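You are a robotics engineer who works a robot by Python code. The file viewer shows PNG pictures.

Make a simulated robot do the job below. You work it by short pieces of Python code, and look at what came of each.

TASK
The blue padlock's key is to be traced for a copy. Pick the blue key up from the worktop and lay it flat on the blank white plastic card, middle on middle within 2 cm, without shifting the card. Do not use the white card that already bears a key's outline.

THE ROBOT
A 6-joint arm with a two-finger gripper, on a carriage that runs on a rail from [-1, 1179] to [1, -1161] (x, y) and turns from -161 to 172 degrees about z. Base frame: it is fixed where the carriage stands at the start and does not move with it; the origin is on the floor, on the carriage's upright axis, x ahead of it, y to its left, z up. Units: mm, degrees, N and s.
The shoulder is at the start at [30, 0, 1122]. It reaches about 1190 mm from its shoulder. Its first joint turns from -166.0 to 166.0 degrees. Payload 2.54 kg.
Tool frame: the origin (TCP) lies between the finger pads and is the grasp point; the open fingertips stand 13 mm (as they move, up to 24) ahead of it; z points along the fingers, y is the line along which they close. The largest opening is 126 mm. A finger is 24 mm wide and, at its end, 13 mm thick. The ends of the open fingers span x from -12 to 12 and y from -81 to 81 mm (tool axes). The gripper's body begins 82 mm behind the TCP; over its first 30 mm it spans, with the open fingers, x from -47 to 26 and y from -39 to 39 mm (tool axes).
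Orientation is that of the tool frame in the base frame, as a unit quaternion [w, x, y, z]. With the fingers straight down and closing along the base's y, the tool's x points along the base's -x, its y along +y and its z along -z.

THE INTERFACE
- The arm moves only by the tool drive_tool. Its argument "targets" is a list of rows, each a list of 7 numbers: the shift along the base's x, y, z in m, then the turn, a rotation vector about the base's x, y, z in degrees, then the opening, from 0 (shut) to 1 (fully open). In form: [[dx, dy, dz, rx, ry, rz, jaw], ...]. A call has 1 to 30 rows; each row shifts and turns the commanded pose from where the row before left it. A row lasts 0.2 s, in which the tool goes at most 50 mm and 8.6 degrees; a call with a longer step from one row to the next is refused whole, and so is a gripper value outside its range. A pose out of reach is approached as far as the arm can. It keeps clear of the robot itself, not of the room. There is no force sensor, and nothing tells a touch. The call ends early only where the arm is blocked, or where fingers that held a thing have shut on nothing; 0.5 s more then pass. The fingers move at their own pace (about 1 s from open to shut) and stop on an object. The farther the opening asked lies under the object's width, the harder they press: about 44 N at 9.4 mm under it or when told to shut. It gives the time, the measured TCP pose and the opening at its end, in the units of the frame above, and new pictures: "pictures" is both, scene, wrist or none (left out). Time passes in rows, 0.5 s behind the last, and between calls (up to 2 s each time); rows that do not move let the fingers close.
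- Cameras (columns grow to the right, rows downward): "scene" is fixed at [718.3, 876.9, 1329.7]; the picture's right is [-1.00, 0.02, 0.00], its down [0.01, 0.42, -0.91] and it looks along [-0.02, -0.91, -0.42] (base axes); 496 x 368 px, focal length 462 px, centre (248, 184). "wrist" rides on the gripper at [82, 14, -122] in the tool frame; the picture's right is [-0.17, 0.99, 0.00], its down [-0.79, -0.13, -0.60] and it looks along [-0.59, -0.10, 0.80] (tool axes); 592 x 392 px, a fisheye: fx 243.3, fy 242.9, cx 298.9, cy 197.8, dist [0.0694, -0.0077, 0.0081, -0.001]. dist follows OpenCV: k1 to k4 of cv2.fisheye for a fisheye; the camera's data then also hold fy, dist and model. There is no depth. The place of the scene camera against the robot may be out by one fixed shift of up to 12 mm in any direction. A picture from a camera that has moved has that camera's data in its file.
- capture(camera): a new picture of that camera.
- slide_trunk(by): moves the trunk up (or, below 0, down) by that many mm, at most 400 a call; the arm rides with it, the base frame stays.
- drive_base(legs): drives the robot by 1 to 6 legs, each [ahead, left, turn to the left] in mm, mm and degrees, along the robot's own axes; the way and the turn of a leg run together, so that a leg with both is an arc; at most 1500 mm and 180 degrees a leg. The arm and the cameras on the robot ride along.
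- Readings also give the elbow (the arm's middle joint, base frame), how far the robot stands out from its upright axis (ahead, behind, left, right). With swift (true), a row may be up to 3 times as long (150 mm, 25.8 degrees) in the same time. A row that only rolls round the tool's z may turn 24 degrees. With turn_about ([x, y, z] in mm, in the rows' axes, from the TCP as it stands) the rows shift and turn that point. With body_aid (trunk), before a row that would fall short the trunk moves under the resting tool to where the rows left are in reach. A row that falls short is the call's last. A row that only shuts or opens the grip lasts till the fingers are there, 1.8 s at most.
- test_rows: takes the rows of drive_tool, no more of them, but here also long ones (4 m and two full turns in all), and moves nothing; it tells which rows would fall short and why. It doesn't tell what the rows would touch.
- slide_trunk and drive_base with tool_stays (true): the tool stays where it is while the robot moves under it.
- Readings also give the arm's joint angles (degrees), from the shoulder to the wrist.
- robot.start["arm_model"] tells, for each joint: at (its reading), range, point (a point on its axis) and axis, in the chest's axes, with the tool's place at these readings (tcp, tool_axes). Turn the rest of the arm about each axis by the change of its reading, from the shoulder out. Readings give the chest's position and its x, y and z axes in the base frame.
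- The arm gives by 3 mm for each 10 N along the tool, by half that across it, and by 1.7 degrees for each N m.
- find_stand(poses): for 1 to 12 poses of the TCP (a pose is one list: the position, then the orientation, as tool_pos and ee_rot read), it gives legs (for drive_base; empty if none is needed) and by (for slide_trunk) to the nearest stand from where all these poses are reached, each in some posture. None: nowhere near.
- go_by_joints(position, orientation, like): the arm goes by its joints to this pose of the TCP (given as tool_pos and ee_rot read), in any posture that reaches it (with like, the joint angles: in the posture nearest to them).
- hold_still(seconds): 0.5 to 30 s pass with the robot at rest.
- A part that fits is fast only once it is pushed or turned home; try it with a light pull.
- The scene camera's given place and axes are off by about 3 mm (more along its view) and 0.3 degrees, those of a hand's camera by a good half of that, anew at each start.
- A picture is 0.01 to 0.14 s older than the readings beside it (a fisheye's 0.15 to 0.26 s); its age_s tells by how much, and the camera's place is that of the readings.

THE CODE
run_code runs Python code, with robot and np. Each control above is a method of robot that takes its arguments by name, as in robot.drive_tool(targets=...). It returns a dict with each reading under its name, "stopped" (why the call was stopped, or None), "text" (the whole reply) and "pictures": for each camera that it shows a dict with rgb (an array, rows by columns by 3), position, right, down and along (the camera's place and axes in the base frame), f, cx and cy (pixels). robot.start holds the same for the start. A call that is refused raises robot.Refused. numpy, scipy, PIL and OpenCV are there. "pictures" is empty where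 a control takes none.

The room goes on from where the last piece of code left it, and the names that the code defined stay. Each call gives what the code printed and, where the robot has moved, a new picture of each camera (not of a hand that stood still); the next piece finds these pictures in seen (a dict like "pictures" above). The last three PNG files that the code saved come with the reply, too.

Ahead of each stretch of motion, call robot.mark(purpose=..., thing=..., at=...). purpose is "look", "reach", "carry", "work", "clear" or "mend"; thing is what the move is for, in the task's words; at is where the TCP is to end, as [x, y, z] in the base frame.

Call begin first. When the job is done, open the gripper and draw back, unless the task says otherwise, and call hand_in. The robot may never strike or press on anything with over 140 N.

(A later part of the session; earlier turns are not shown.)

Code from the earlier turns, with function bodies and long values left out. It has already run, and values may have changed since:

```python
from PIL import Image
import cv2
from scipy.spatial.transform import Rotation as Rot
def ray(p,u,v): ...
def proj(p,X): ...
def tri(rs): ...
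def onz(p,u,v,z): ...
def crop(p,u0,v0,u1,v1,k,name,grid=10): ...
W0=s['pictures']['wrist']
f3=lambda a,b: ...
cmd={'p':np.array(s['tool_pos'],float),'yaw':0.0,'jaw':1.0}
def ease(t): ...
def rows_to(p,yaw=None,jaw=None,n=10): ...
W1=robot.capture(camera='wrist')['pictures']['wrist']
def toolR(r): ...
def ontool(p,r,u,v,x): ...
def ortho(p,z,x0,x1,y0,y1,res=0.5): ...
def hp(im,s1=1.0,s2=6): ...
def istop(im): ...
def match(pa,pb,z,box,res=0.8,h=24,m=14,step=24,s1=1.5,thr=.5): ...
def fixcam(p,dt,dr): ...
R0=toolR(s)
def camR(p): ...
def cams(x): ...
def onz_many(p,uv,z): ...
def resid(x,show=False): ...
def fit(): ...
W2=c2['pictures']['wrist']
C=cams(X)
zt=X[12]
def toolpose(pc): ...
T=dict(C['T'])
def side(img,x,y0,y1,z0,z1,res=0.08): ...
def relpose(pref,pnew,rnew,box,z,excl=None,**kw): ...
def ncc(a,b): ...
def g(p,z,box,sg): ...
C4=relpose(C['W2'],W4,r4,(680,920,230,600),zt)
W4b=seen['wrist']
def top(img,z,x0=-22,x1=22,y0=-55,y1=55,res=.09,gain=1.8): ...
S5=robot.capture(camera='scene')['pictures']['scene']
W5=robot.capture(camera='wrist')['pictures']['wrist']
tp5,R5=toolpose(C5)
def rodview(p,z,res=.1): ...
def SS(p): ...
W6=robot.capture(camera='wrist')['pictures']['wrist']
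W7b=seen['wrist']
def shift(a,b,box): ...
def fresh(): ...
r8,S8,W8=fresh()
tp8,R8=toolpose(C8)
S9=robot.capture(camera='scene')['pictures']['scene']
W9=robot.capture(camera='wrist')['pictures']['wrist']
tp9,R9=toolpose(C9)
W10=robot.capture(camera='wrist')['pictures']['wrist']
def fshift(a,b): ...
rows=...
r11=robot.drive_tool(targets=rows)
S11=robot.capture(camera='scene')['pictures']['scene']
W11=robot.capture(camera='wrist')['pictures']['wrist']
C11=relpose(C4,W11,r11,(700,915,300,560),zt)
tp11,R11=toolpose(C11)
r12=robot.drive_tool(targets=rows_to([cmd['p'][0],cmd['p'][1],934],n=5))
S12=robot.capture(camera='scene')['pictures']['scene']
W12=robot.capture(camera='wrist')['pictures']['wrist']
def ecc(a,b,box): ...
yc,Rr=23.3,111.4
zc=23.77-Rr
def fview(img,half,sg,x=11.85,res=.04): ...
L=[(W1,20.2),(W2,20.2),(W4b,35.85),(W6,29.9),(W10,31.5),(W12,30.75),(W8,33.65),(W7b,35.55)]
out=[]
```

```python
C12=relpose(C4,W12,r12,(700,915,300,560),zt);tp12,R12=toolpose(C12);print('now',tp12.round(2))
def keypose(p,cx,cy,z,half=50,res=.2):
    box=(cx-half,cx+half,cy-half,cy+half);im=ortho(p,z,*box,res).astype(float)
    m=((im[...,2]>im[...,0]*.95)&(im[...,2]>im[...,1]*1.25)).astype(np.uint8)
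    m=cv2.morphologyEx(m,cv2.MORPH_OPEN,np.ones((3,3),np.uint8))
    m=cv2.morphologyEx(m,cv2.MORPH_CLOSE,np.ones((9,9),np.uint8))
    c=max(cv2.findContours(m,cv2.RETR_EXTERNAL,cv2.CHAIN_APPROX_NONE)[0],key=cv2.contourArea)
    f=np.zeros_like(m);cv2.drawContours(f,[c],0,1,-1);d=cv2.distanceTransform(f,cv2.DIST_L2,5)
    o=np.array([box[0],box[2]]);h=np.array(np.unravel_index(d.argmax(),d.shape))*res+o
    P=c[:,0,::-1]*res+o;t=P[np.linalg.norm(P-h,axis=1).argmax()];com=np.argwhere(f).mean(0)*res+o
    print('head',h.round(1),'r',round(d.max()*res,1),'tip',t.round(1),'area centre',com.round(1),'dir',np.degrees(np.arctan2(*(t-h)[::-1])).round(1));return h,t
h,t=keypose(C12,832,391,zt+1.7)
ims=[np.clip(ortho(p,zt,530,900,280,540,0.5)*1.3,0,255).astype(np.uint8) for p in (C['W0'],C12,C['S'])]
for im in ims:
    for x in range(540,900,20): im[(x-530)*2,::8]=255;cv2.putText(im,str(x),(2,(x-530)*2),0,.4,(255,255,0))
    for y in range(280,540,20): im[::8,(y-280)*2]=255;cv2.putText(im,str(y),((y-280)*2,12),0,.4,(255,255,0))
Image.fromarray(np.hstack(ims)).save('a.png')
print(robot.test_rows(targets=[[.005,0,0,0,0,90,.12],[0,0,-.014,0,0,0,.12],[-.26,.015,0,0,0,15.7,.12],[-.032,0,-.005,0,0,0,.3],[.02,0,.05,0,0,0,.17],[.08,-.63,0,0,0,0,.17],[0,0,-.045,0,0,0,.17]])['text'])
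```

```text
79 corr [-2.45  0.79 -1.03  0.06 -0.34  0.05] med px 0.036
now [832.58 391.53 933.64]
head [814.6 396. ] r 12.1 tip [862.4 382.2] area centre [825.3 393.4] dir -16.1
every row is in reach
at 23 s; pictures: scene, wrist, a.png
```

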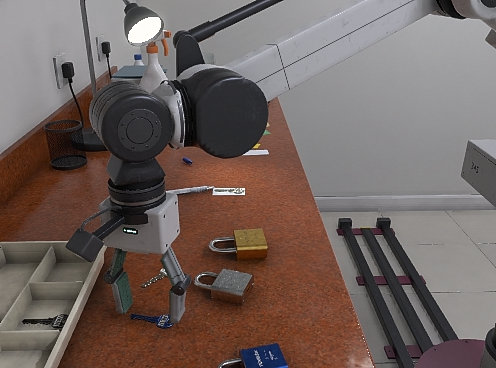

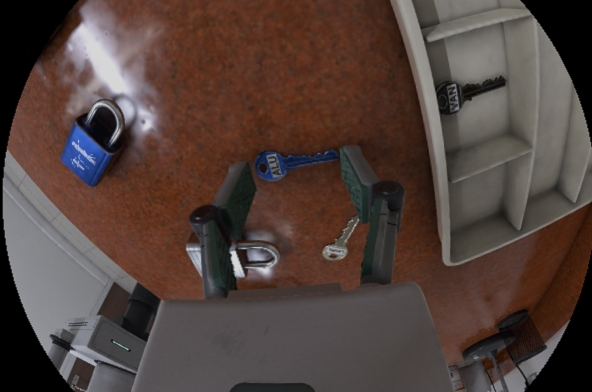

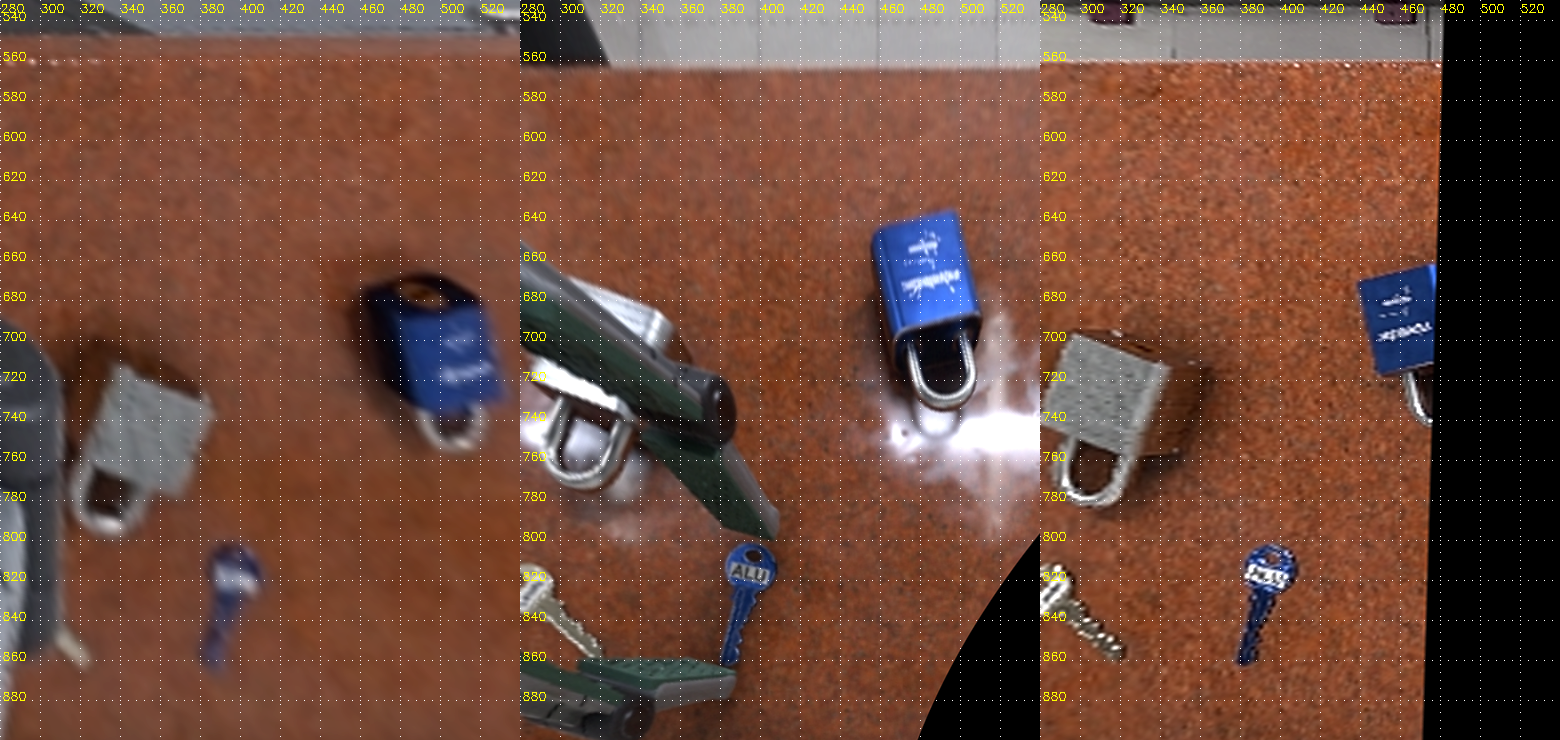

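```python
robot.mark(purpose='mend',thing='blue key',at=[839.5,389.5,922])
n=11;dz=[1,0,0,0,0,0,0,0,-1,-2,-3]
rows=[[.0065/n,-.0014/n,dz[i]/1000,0,0,91.2/n,.482+(.125-.482)*min(1,(i+1)/7)] for i in range(n)]
rows+=[[0,0,d/1000,0,0,0,.125] for d in(-4,-3,-1.3,0)]
cmd['p']=cmd['p']+np.array(rows)[:,:3].sum(0)*1000;cmd.update(yaw=-14.5,jaw=.125)
r13=robot.drive_tool(targets=rows);print(cmd,r13['text'][:170],r13['stopped'])
S13=robot.capture(camera='scene')['pictures']['scene'];W13=robot.capture(camera='wrist')['pictures']['wrist'];print(W13['position'])
C13=relpose(C['W2'],W13,r13,(680,920,230,560),zt);tp13,R13=toolpose(C13);print('now',tp13.round(2))
Image.fromarray(top(W13['rgb'],22.3,x0=-35,x1=45,y0=-40,y1=40)).save('a.png')
crop(S13,100,265,200,345,11,'b.png')
```

```text
{'p': array([839.5, 389.5, 920.7]), 'yaw': -14.5, 'jaw': 0.125} time: 25.9
tool_pos: [839.5, 387.7, 924.0]
ee_rot: [0.001, 0.127, 0.992, 0.0]
finger_gap: 14.8
joint angles: [-25.6, 66.3, 0.0, 110.1, 0.1, 89.9, 40.2]
elbow: [400.1, 176 None
[ 762.9  422.2 1045.7]
112 corr [ 0.43  0.1  -1.18  0.03 -0.02  0.05] med px 0.038
now [839.77 389.33 922.22]
at 26 s; pictures: scene, wrist, a.png, b.png
```

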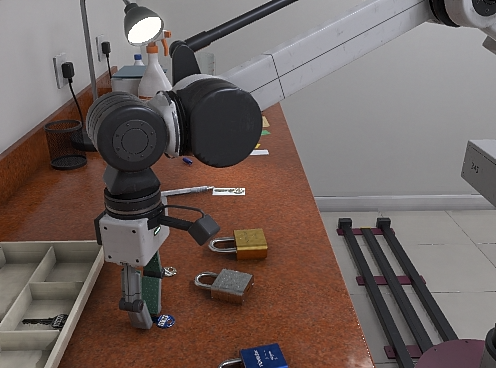

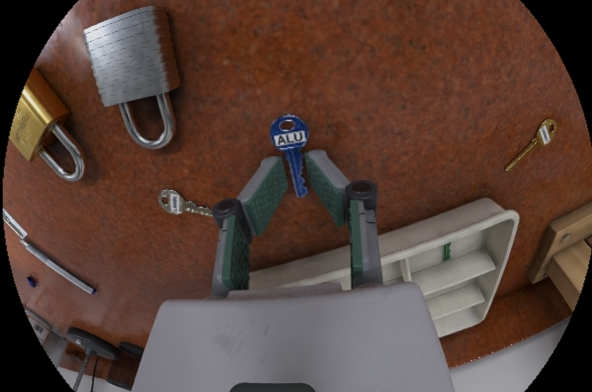

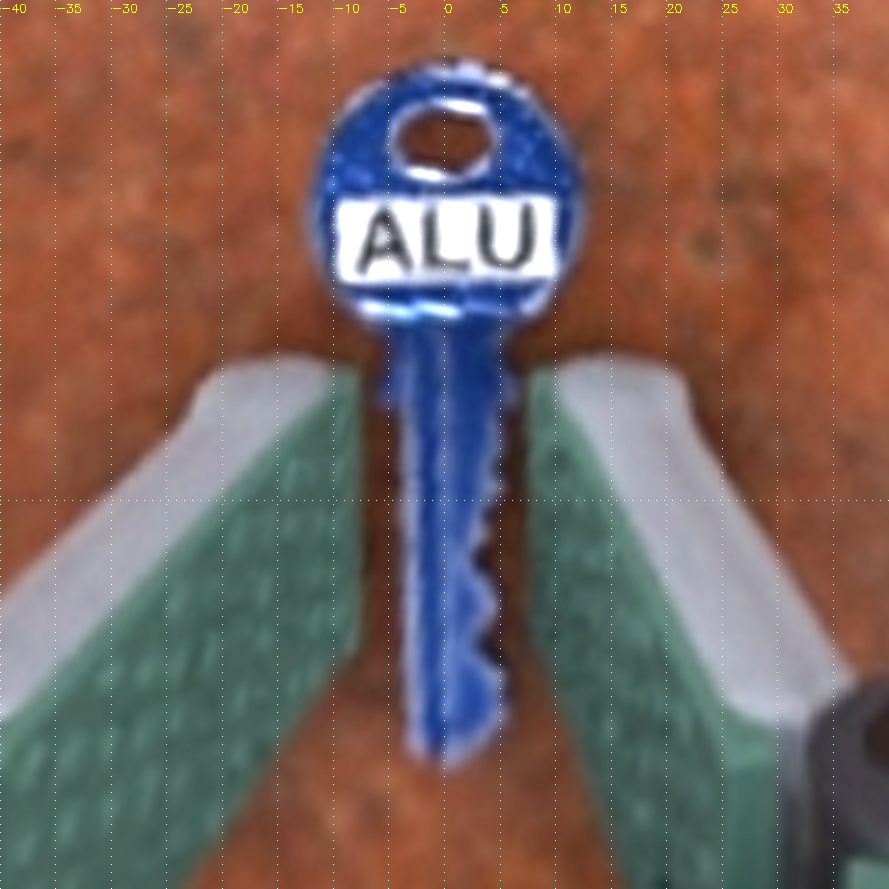

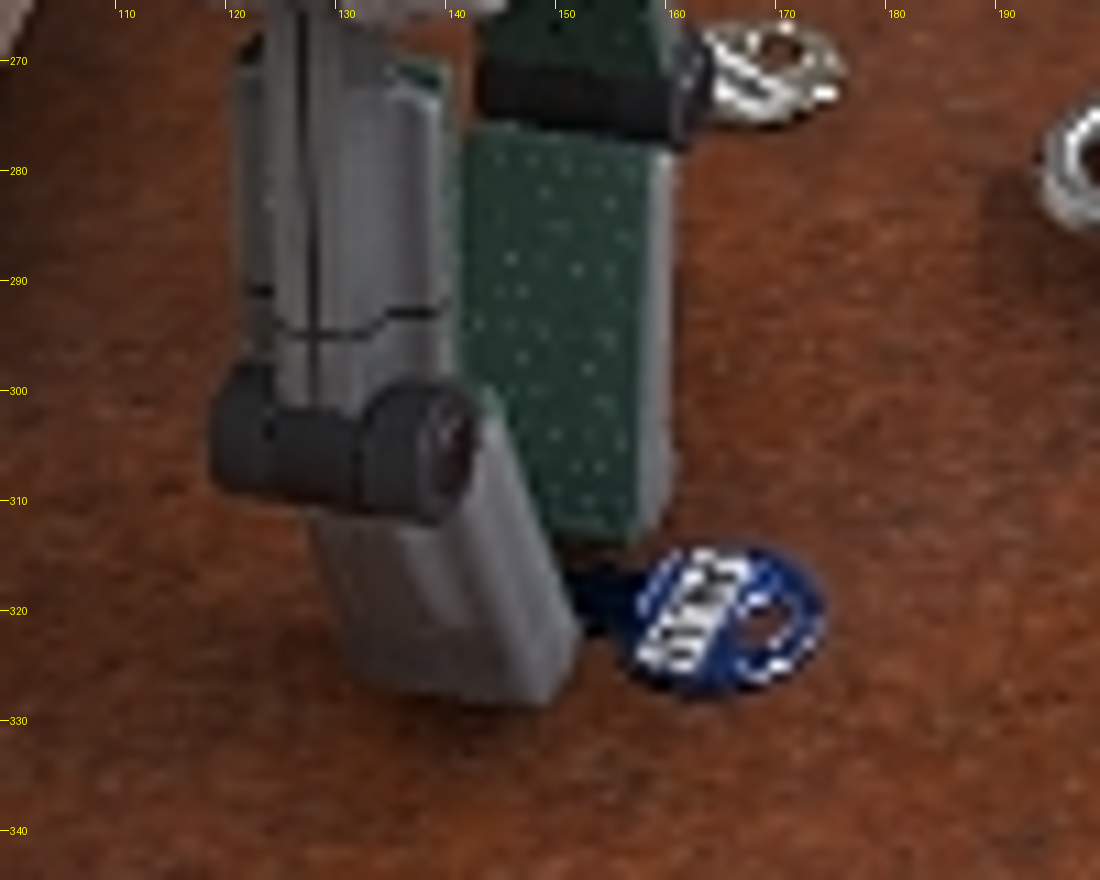

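```python
robot.mark(purpose='work',thing='blue key',at=[615,410,922])
steps=np.array([3,7,13,19,23,25,25,25,24,21,17,12,8,3],float);sacc=0;rows=[]
hd=lambda s_:-14.5*max(0,1-s_/165)
for d in steps:
    a=np.radians(hd(sacc+d/2));rows.append([float(-d*np.cos(a)/1000),float(-d*np.sin(a)/1000),-.0002 if sacc==0 else 0,0,0,float(hd(sacc+d)-hd(sacc)),.097]);sacc+=d
rows.append([0,0,0,0,0,0,.097])
cmd['p']=cmd['p']+np.array(rows)[:,:3].sum(0)*1000;cmd.update(yaw=0.,jaw=.097)
r14=robot.drive_tool(targets=rows);print(cmd,r14['text'][:330],r14['stopped'])
S14=robot.capture(camera='scene')['pictures']['scene'];W14=robot.capture(camera='wrist')['pictures']['wrist'];print(W14['position'])
Image.fromarray(top(W14['rgb'],22.3,x0=-35,x1=70,y0=-40,y1=40)).save('a.png')
```

```text
{'p': array([616.24762338, 410.26740278, 920.5       ]), 'yaw': 0.0, 'jaw': 0.097} time: 29.1
tool_pos: [615.2, 408.6, 923.7]
ee_rot: [0.0, 0.001, 1.0, -0.001]
finger_gap: 11.1
joint angles: [-34.9, 44.5, 0.0, 133.1, -0.1, 90.0, 35.0]
elbow: [285.5, 177.2, 1439.6]
joints allow a turn about the tool's z of: [130.0, -200.0]
trunk travel left (down, up): [-342.0, 148.0]
robot x, y, heading: [-1.0, 1.3, 0.0]
stand None
[ 534.1  423.  1046.1]
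at 29 s; pictures: scene, wrist, a.png
```

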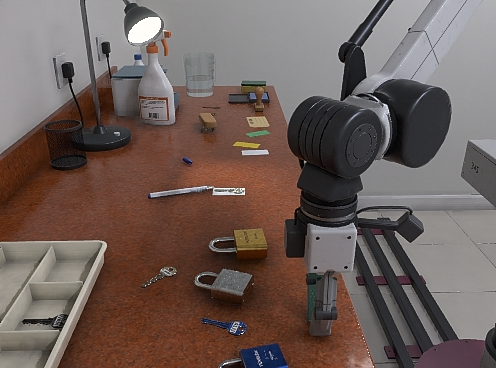

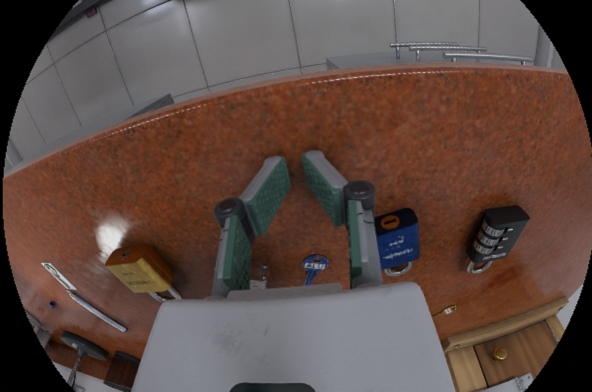

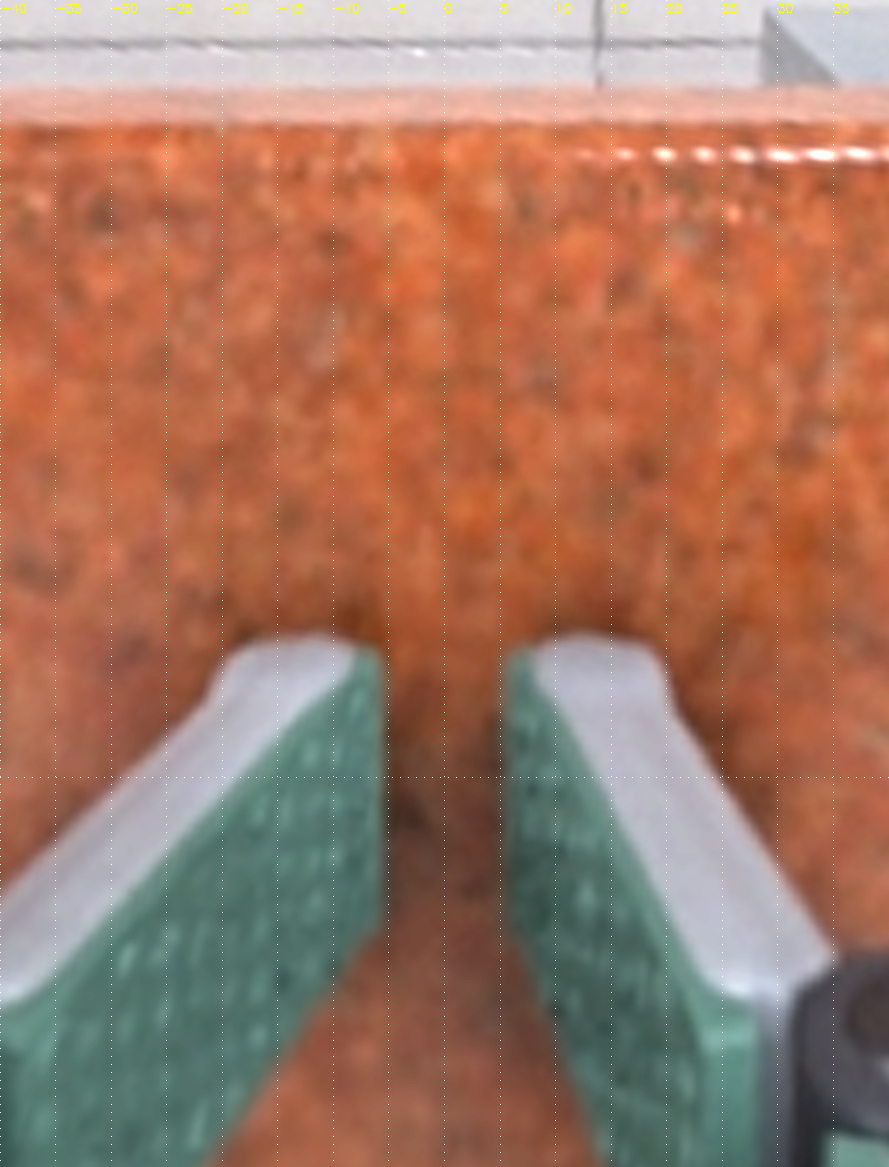

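```python
C14=relpose(C['S'],W14,r14,(560,720,150,480),zt,res=.8,thr=.6,h=16,step=12,m=10);tp14,R14=toolpose(C14);print('now',tp14.round(2),Rot.from_matrix(R14@R0.T).as_rotvec(degrees=True).round(2))
keypose(SS(S13),815,396,zt+1.5,half=20)
h,t=keypose(SS(S14),735,405,zt+1.5,half=36)
ims=[np.clip(ortho(p,zt+1.5,690,790,370,440,0.12)*1.5,0,255).astype(np.uint8) for p in (C14,SS(S14))]
for im in ims:
    for x in range(690,790,10): im[int((x-690)/.12),::8]=255;cv2.putText(im,str(x),(2,int((x-690)/.12)),0,.4,(255,255,0))
    for y in range(370,440,10): im[::8,int((y-370)/.12)]=255;cv2.putText(im,str(y),(int((y-370)/.12),12),0,.4,(255,255,0))
Image.fromarray(np.hstack(ims)).save('a.png')
ims=[ortho(p,zt,545,580,350,470,0.1) for p in (C14,C['S'],C['W0'],C12)]
for im in ims:
    for x in range(550,580,5): im[int((x-545)/.1),::8]=255;cv2.putText(im,str(x),(2,int((x-545)/.1)),0,.4,(255,255,0))
Image.fromarray(np.vstack(ims)).save('b.png')
```

```text
156 corr [ 1.05  1.04 -2.32  0.06  0.07 -0.09] med px 0.065
now [617.21 410.83 921.39] [-0.04 -0.17 -0.11]
head [808. 397.] r 5.6 tip [822.4 405. ] area centre [809.7 397.8] dir 29.1
head [734.6 406.6] r 5.7 tip [766.8 395.6] area centre [743.4 403.4] dir -18.9
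at 29 s; pictures: a.png, b.png
```

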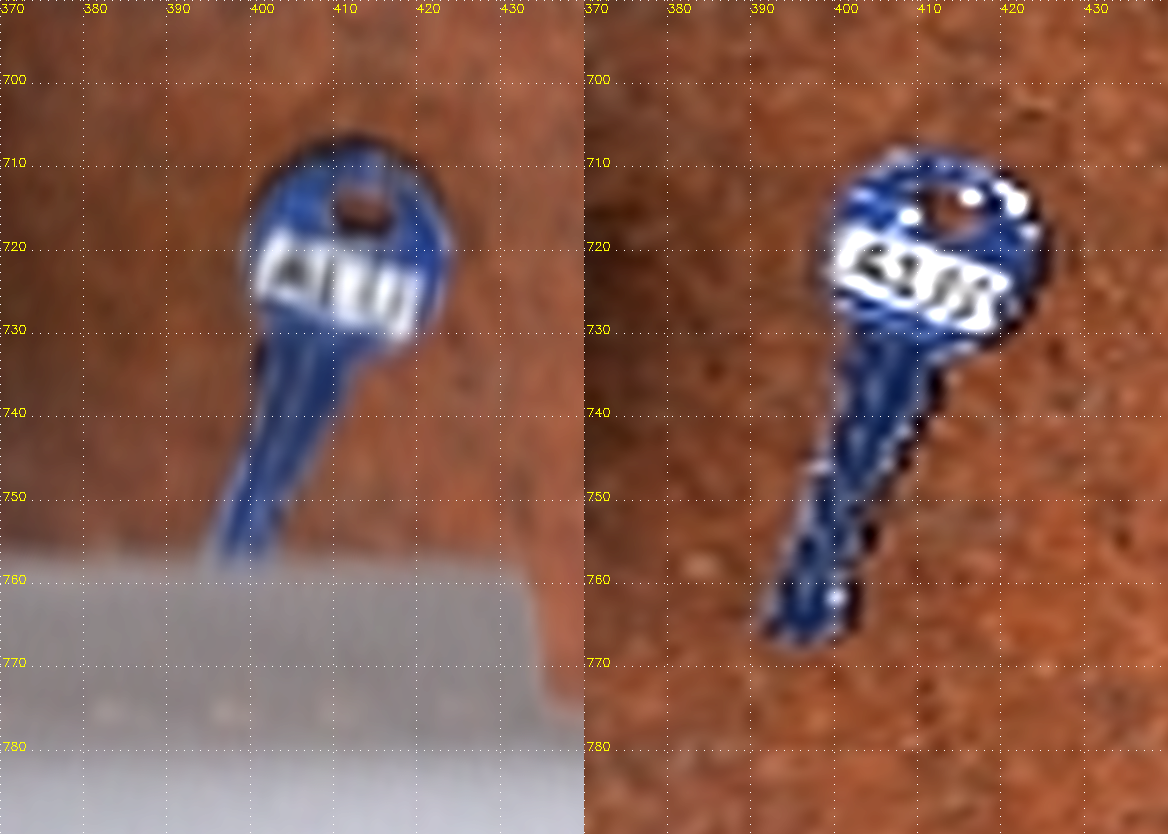

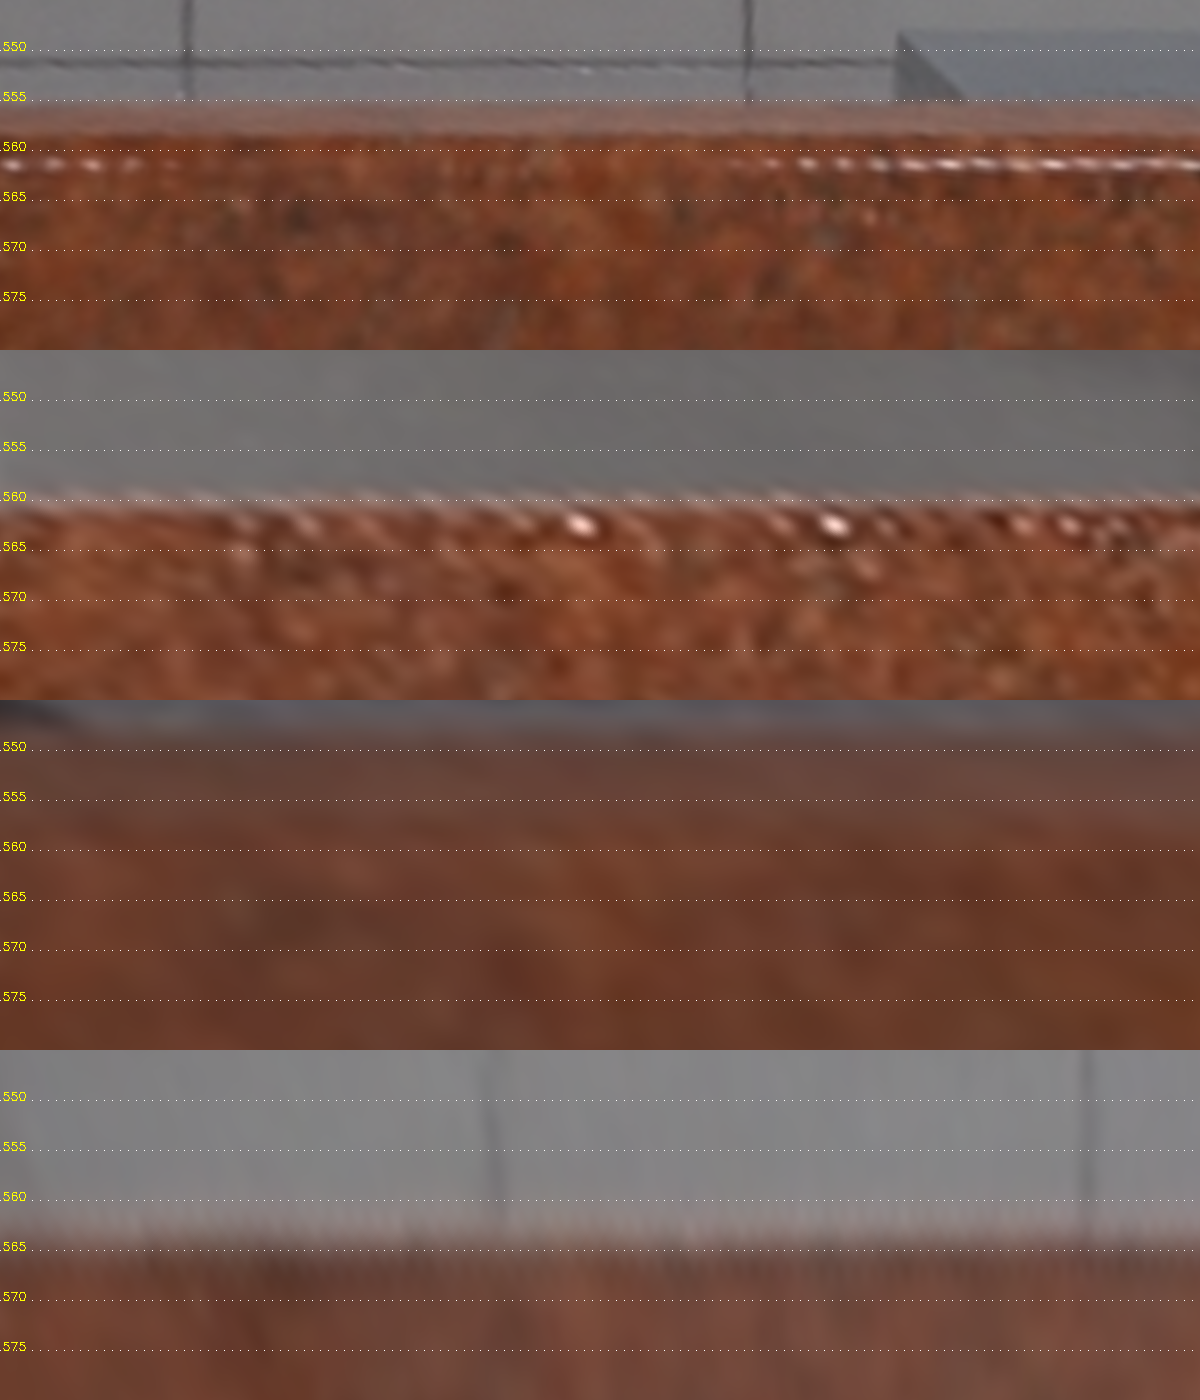

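```python
robot.mark(purpose='mend',thing='blue key',at=[744.5,403.5,922])
e=ease(np.linspace(0,1,8));dz=[4,2,0,0,0,0,-2];D=np.array([744.6,403.5])-cmd['p'][:2]
rows=[[0,0,.006,0,0,0,.125]]+[[float(D[0]*(e[i+1]-e[i])/1000),float(D[1]*(e[i+1]-e[i])/1000),dz[i]/1000,0,0,float(-16*(e[i+1]-e[i])),.125] for i in range(7)]
rows+=[[0,0,d/1000,0,0,0,.125] for d in(-4,-4.5,-3.5)]
cmd['p']=cmd['p']+np.array(rows)[:,:3].sum(0)*1000;cmd.update(yaw=-16.,jaw=.125)
r15=robot.drive_tool(targets=rows,pictures='wrist');print(cmd,r15['text'][:100],r15['stopped'])
robot.mark(purpose='work',thing='blue key',at=[670,412,922])
steps=np.array([2,4,7,10,11,11,11,10,7,3],float);sacc=0;rows=[]
hd=lambda s_:-16*max(0,1-s_/66)
for d in steps:
    a=np.radians(hd(sacc+d/2));rows.append([float(-d*np.cos(a)/1000),float(-d*np.sin(a)/1000),0,0,0,float(hd(sacc+d)-hd(sacc)),.085]);sacc+=d
cmd['p']=cmd['p']+np.array(rows)[:,:3].sum(0)*1000;cmd.update(yaw=0.,jaw=.085)
r16=robot.drive_tool(targets=rows);print(cmd,r16['text'][:130],r16['stopped'])
S16=robot.capture(camera='scene')['pictures']['scene'];W16=robot.capture(camera='wrist')['pictures']['wrist'];print(W16['position'])
Image.fromarray(np.hstack([top(w['rgb'],22,x0=-35,x1=45,y0=-30,y1=30) for w in(r15['pictures']['wrist'],W16)])).save('a.png')
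```

```text
{'p': array([744.6, 403.5, 918.5]), 'yaw': -16.0, 'jaw': 0.125} time: 31.6
tool_pos: [744.3, 401.0, 923.5]
ee_rot: [0.002, 0.14, 0.99, -0.003]
finger_gap: 14.8
join None
{'p': array([669.44972989, 412.6561818 , 918.5       ]), 'yaw': 0.0, 'jaw': 0.085} time: 34.1
tool_pos: [671.2, 410.7, 922.8]
ee_rot: [0.0, 0.002, 1.0, -0.002]
finger_gap: 8.9
joint angles: [-32.7, 49.0, 0.0, 128. None
[ 588.   426.1 1046.1]
at 34 s; pictures: scene, wrist, a.png
```

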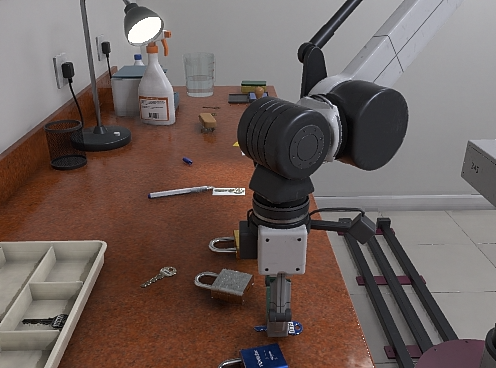

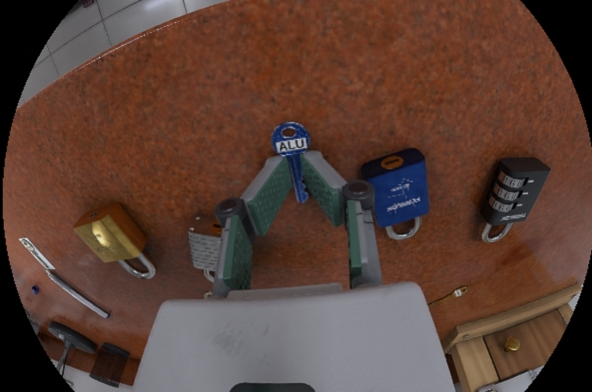

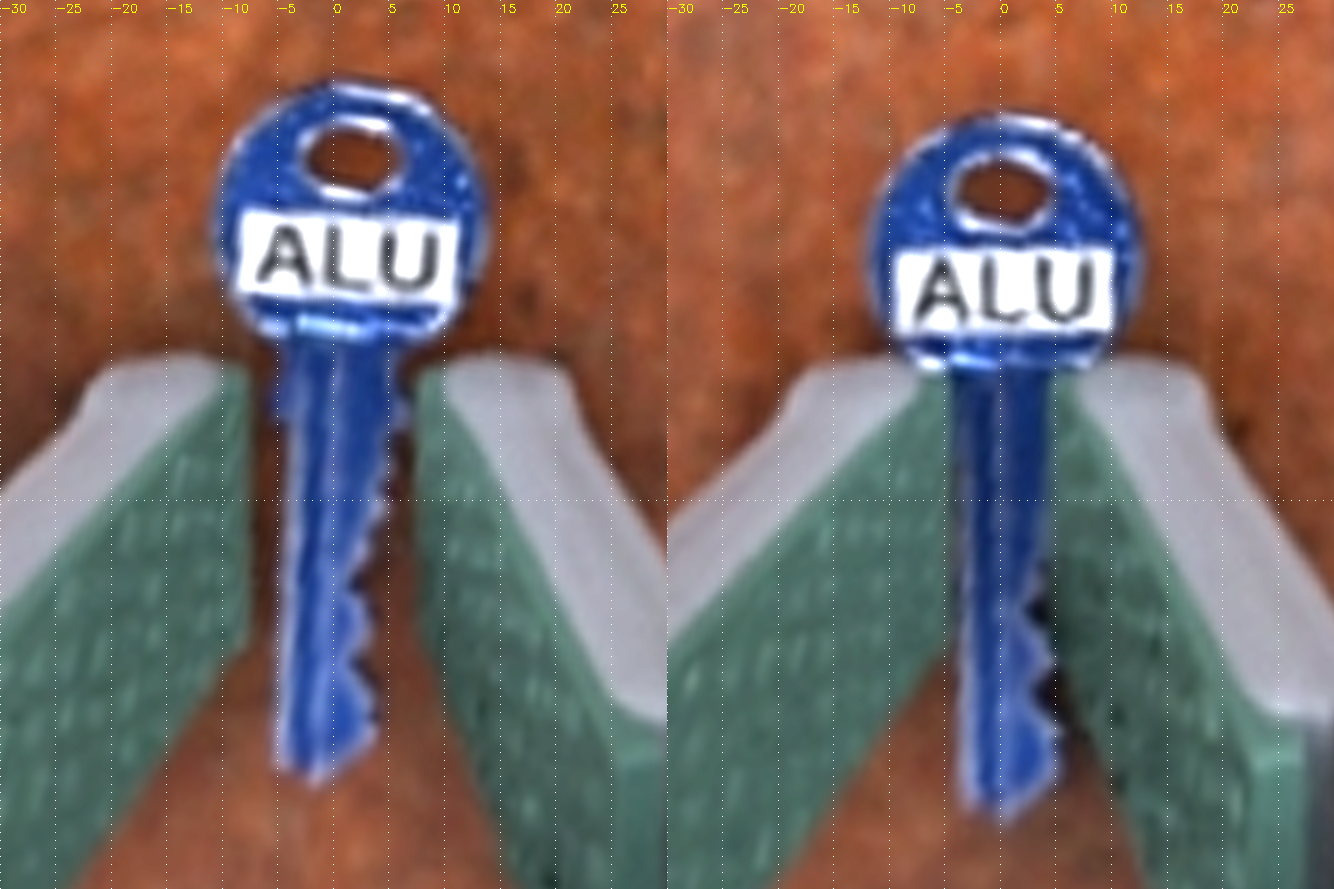

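```python
robot.mark(purpose='work',thing='blue key',at=[584,412.6,922])
rows=[[-d/1000,0,0,0,0,0,.085] for d in(3,7,10,11,11,11,11,9,7,4,2,0)]
cmd['p']=cmd['p']+np.array(rows)[:,:3].sum(0)*1000
r17=robot.drive_tool(targets=rows);print(cmd,r17['text'][:130],r17['stopped'])
S17=robot.capture(camera='scene')['pictures']['scene'];W17=robot.capture(camera='wrist')['pictures']['wrist'];print(W17['position'])
C17=relpose(C14,W17,r17,(555,720,200,600),zt);tp17,R17=toolpose(C17);print('now',tp17.round(2))
def grid(p,z,box,res=.1,g=1.4,st=5):
    im=np.clip(ortho(p,z,*box,res)*g,0,255).astype(np.uint8)
    for x in range(box[0],box[1],st): im[int((x-box[0])/res),::8]=255;cv2.putText(im,str(x),(2,int((x-box[0])/res)),0,.4,(255,255,0))
    for y in range(box[2],box[3],st): im[::8,int((y-box[2])/res)]=255;cv2.putText(im,str(y),(int((y-box[2])/res),12),0,.4,(255,255,0))
    return im
Image.fromarray(np.hstack([grid(p,zt+1.5,(535,620,380,445)) for p in(C17,SS(S17))])).save('a.png')
```

```text
{'p': array([583.44972989, 412.6561818 , 918.5       ]), 'yaw': 0.0, 'jaw': 0.085} time: 36.7
tool_pos: [583.3, 410.1, 923.4]
ee_rot: [0.001, 0.002, 1.0, -0.003]
finger_gap: 9.7
joint angles: [-36.7, 42.2, 0.0, 13 None
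[ 500.5  425.7 1045.2]
139 corr [ 1.17  1.01 -1.56  0.1   0.02 -0.16] med px 0.046
now [583.83 412.94 921.35]
at 37 s; pictures: scene, wrist, a.png
```

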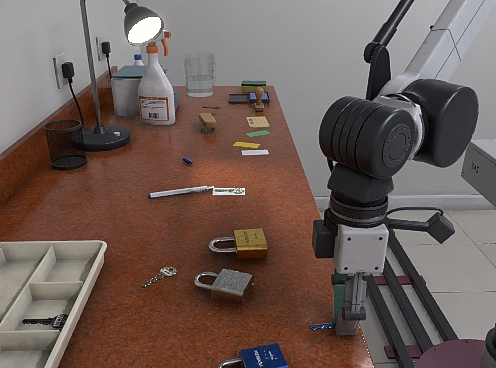

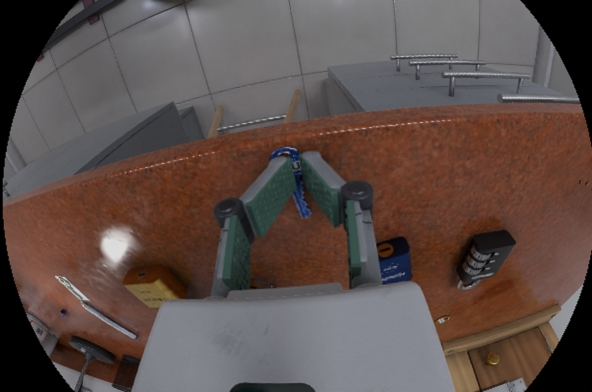

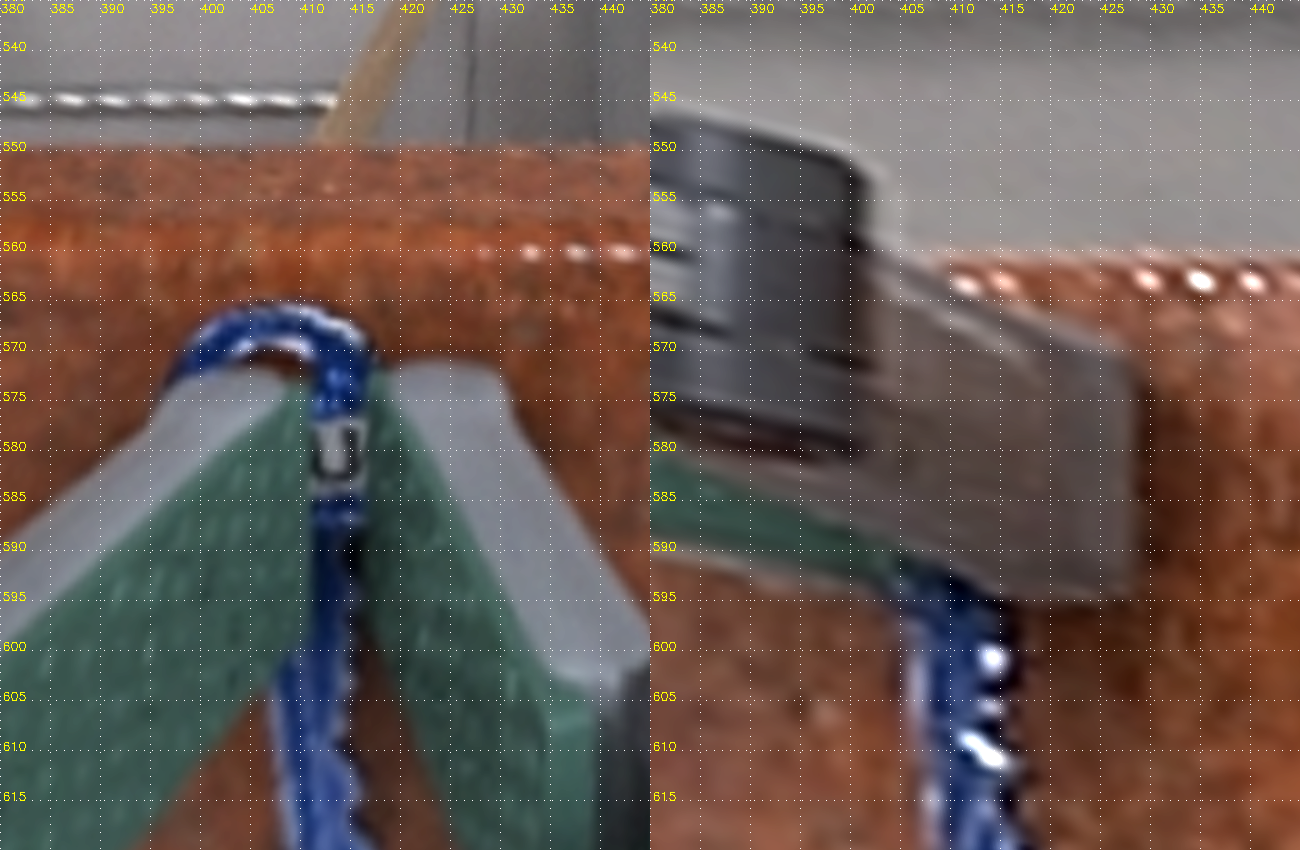

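```python
robot.mark(purpose='work',thing='blue key',at=[574,412.6,922])
rows=[[-d/1000,0,0,0,0,0,.085] for d in(2,3,3,2,0)]
cmd['p']=cmd['p']+np.array(rows)[:,:3].sum(0)*1000
r18=robot.drive_tool(targets=rows);print(cmd,r18['text'][:130],r18['stopped'])
S18=robot.capture(camera='scene')['pictures']['scene'];W18=robot.capture(camera='wrist')['pictures']['wrist'];print(W18['position'])
C18=relpose(C14,W18,r18,(555,720,200,600),zt);tp18,R18=toolpose(C18);print('now',tp18.round(2))
Image.fromarray(np.hstack([grid(p,zt+1.5,(535,635,380,445)) for p in(C18,SS(S18))])).save('a.png')
```

```text
{'p': array([573.44972989, 412.6561818 , 918.5       ]), 'yaw': 0.0, 'jaw': 0.085} time: 37.8
tool_pos: [574.9, 410.5, 922.3]
ee_rot: [0.0, 0.002, 1.0, -0.002]
finger_gap: 9.7
joint angles: [-37.1, 41.6, 0.0, 136. None
[ 492.7  424.6 1045.5]
126 corr [ 0.84  1.68 -1.8   0.03  0.04 -0.13] med px 0.042
now [575.57 412.56 921.34]
at 38 s; pictures: scene, wrist, a.png
```

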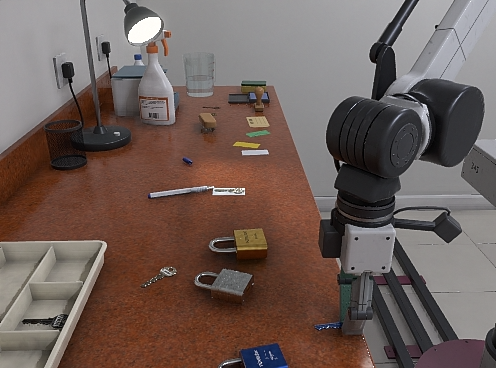

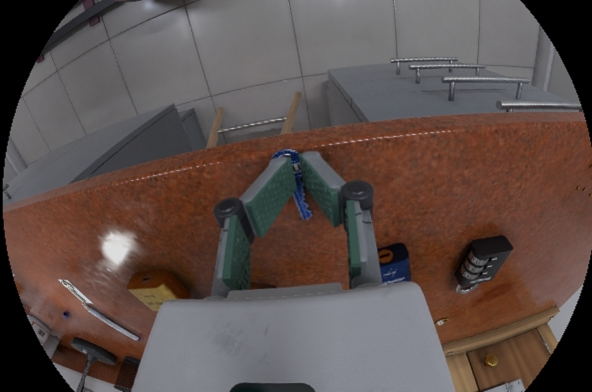

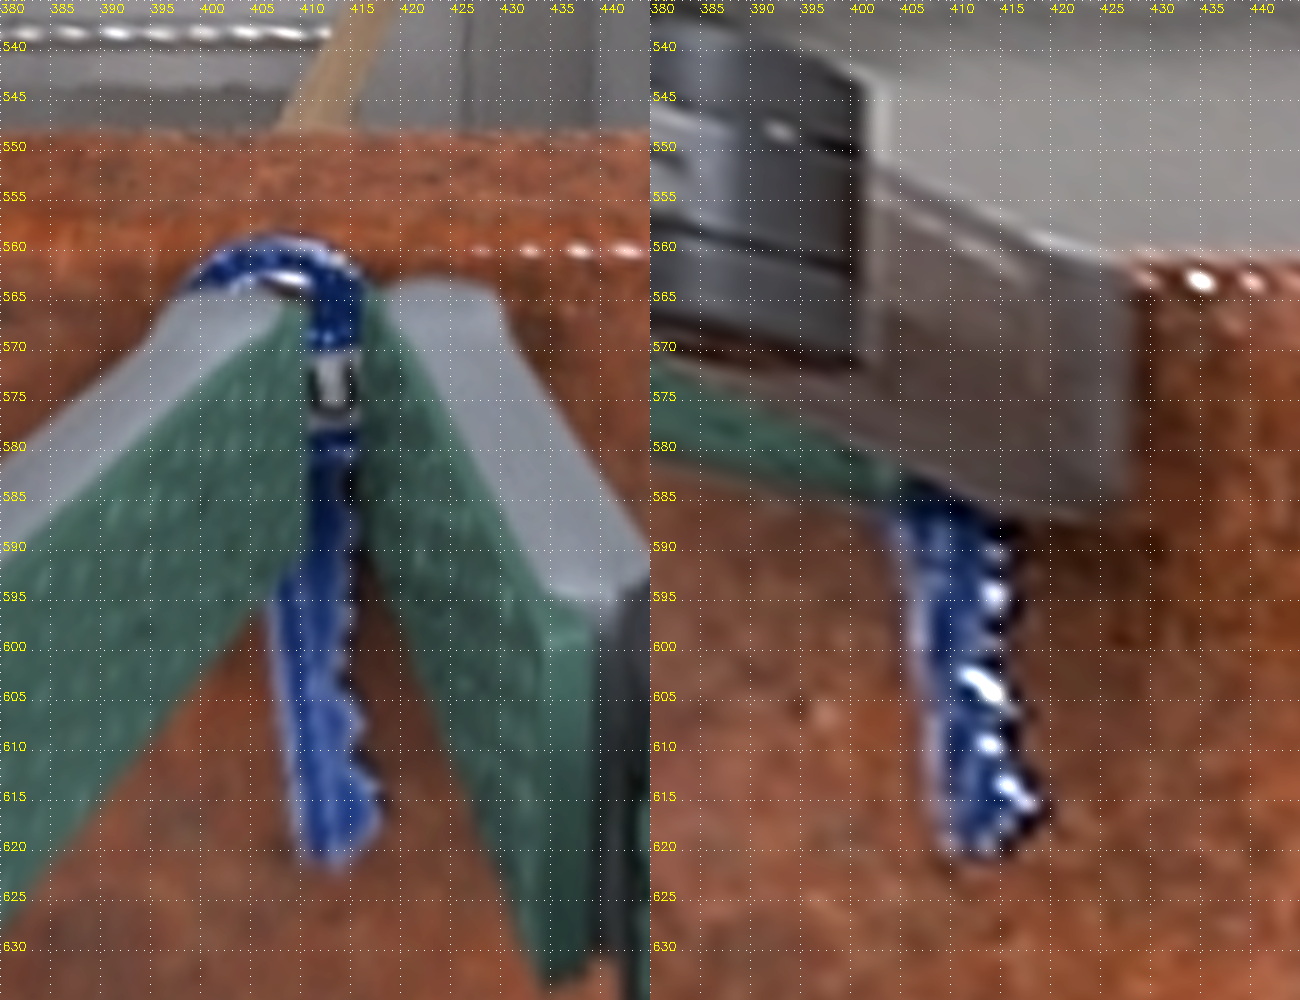

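```python
robot.mark(purpose='work',thing='blue key',at=[560,412.6,922])
rows=[[-d/1000,0,0,0,0,0,.085] for d in(2,3,3,3,2,1,0)]
cmd['p']=cmd['p']+np.array(rows)[:,:3].sum(0)*1000
r19=robot.drive_tool(targets=rows);print(cmd,r19['text'][:130],r19['stopped'])
S19=robot.capture(camera='scene')['pictures']['scene'];W19=robot.capture(camera='wrist')['pictures']['wrist'];print(W19['position'])
C19=relpose(C14,W19,r19,(555,720,200,600),zt);tp19,R19=toolpose(C19);print('now',tp19.round(2))
Image.fromarray(np.hstack([grid(p,zt+1.5,(525,625,380,445)) for p in(C19,SS(S19))])).save('a.png')
```

```text
{'p': array([559.44972989, 412.6561818 , 918.5       ]), 'yaw': 0.0, 'jaw': 0.085} time: 39.5
tool_pos: [560.5, 411.3, 922.4]
ee_rot: [0.001, 0.002, 1.0, -0.002]
finger_gap: 9.3
joint angles: [-37.8, 40.5, 0.0, 13 None
[ 477.5  425.4 1044.2]
97 corr [ 0.29  0.84 -0.78 -0.03 -0.03 -0.17] med px 0.034
now [560.04 412.48 921.22]
at 39 s; pictures: scene, wrist, a.png
```

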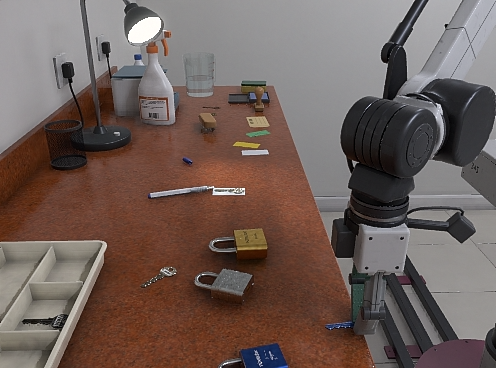

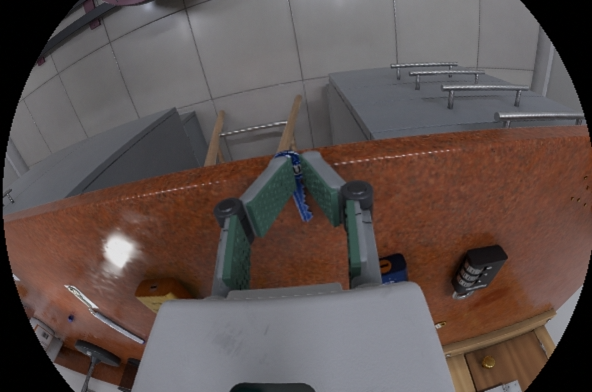

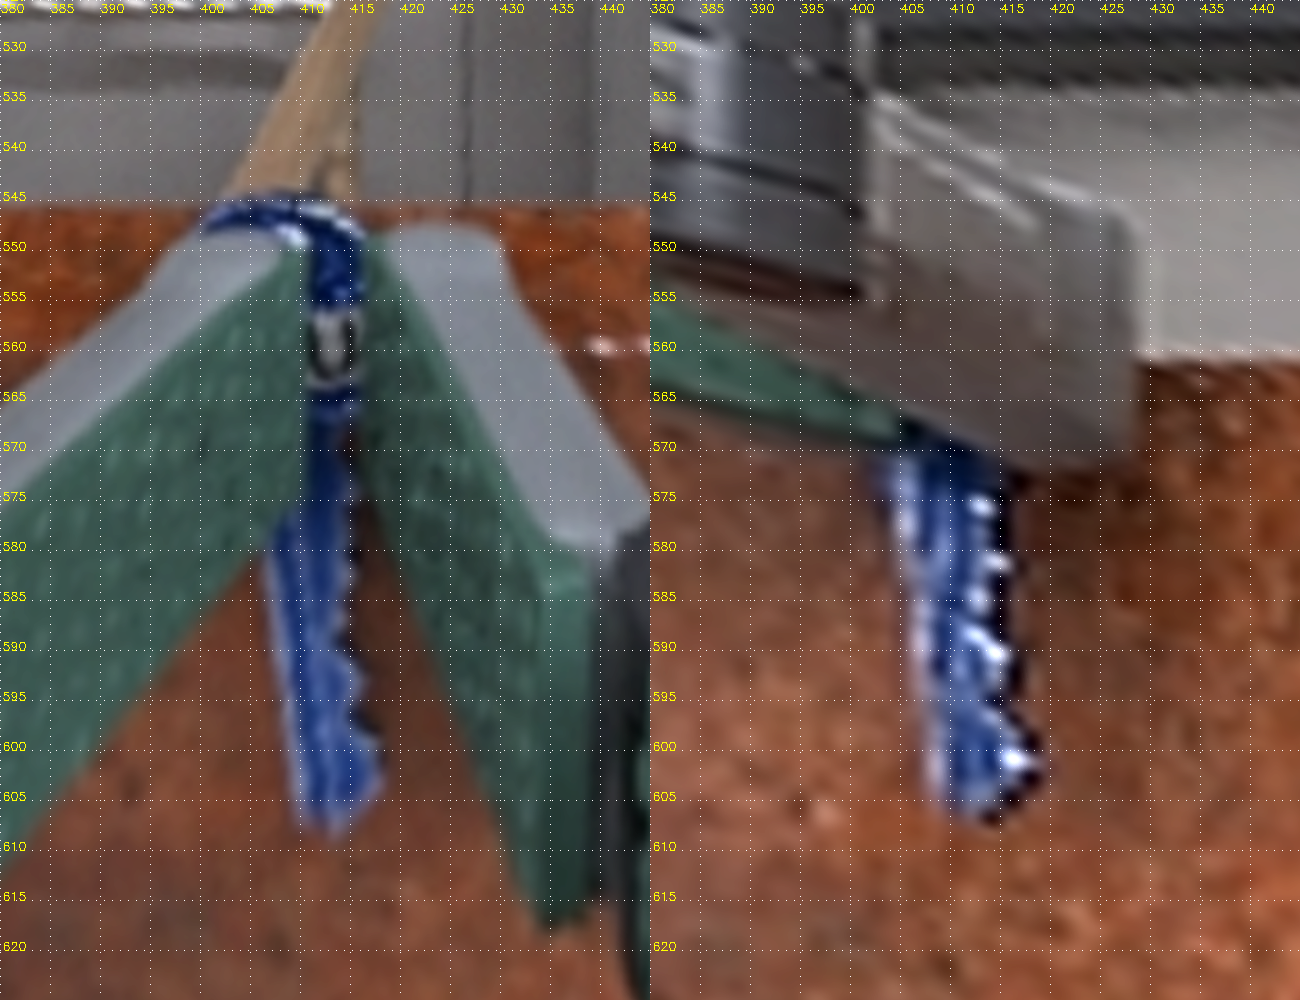

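```python
robot.mark(purpose='work',thing='blue key',at=[557,412.6,922])
rows=[[-d/1000,0,0,0,0,0,.085] for d in(1.4,1.2)]
cmd['p']=cmd['p']+np.array(rows)[:,:3].sum(0)*1000
r=robot.drive_tool(targets=rows)
robot.mark(purpose='reach',thing='blue key',at=[546,405.5,917])
rows=[[0,0,.003,0,0,0,.085],[0,0,.003,0,0,0,.085],[0,0,.004,0,0,0,.085],[-.002,-.0015,.002,0,0,0,.085],[-.005,-.003,0,0,0,0,.2],[-.004,-.0025,-.001,0,0,0,.3],[0,0,0,0,0,0,.3],[0,0,0,0,0,0,.3]]
cmd['p']=cmd['p']+np.array(rows)[:,:3].sum(0)*1000;cmd['jaw']=.3
r20=robot.drive_tool(targets=rows);print(cmd,r20['text'][:130],r20['stopped'])
S20=robot.capture(camera='scene')['pictures']['scene'];W20=robot.capture(camera='wrist')['pictures']['wrist'];print(W20['position'])
C20=relpose(C14,W20,r20,(555,720,200,600),zt);tp20,R20=toolpose(C20);print('now',tp20.round(2))
Image.fromarray(np.hstack([grid(p,zt+1.5,(525,625,375,440)) for p in(C20,SS(S20))])).save('a.png')
```

```text
{'p': array([545.84972989, 405.6561818 , 929.5       ]), 'yaw': 0.0, 'jaw': 0.3} time: 41.8
tool_pos: [546.5, 403.8, 931.6]
ee_rot: [0.0, 0.002, 1.0, -0.002]
finger_gap: 35.8
joint angles: [-38.1, 38.4, 0.0, 137 None
[ 465.5  418.9 1054. ]
78 corr [-1.51  1.   -1.3   0.05 -0.08 -0.07] med px 0.03
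now [545.95 406.2  930.29]
at 42 s; pictures: scene, wrist, a.png
```

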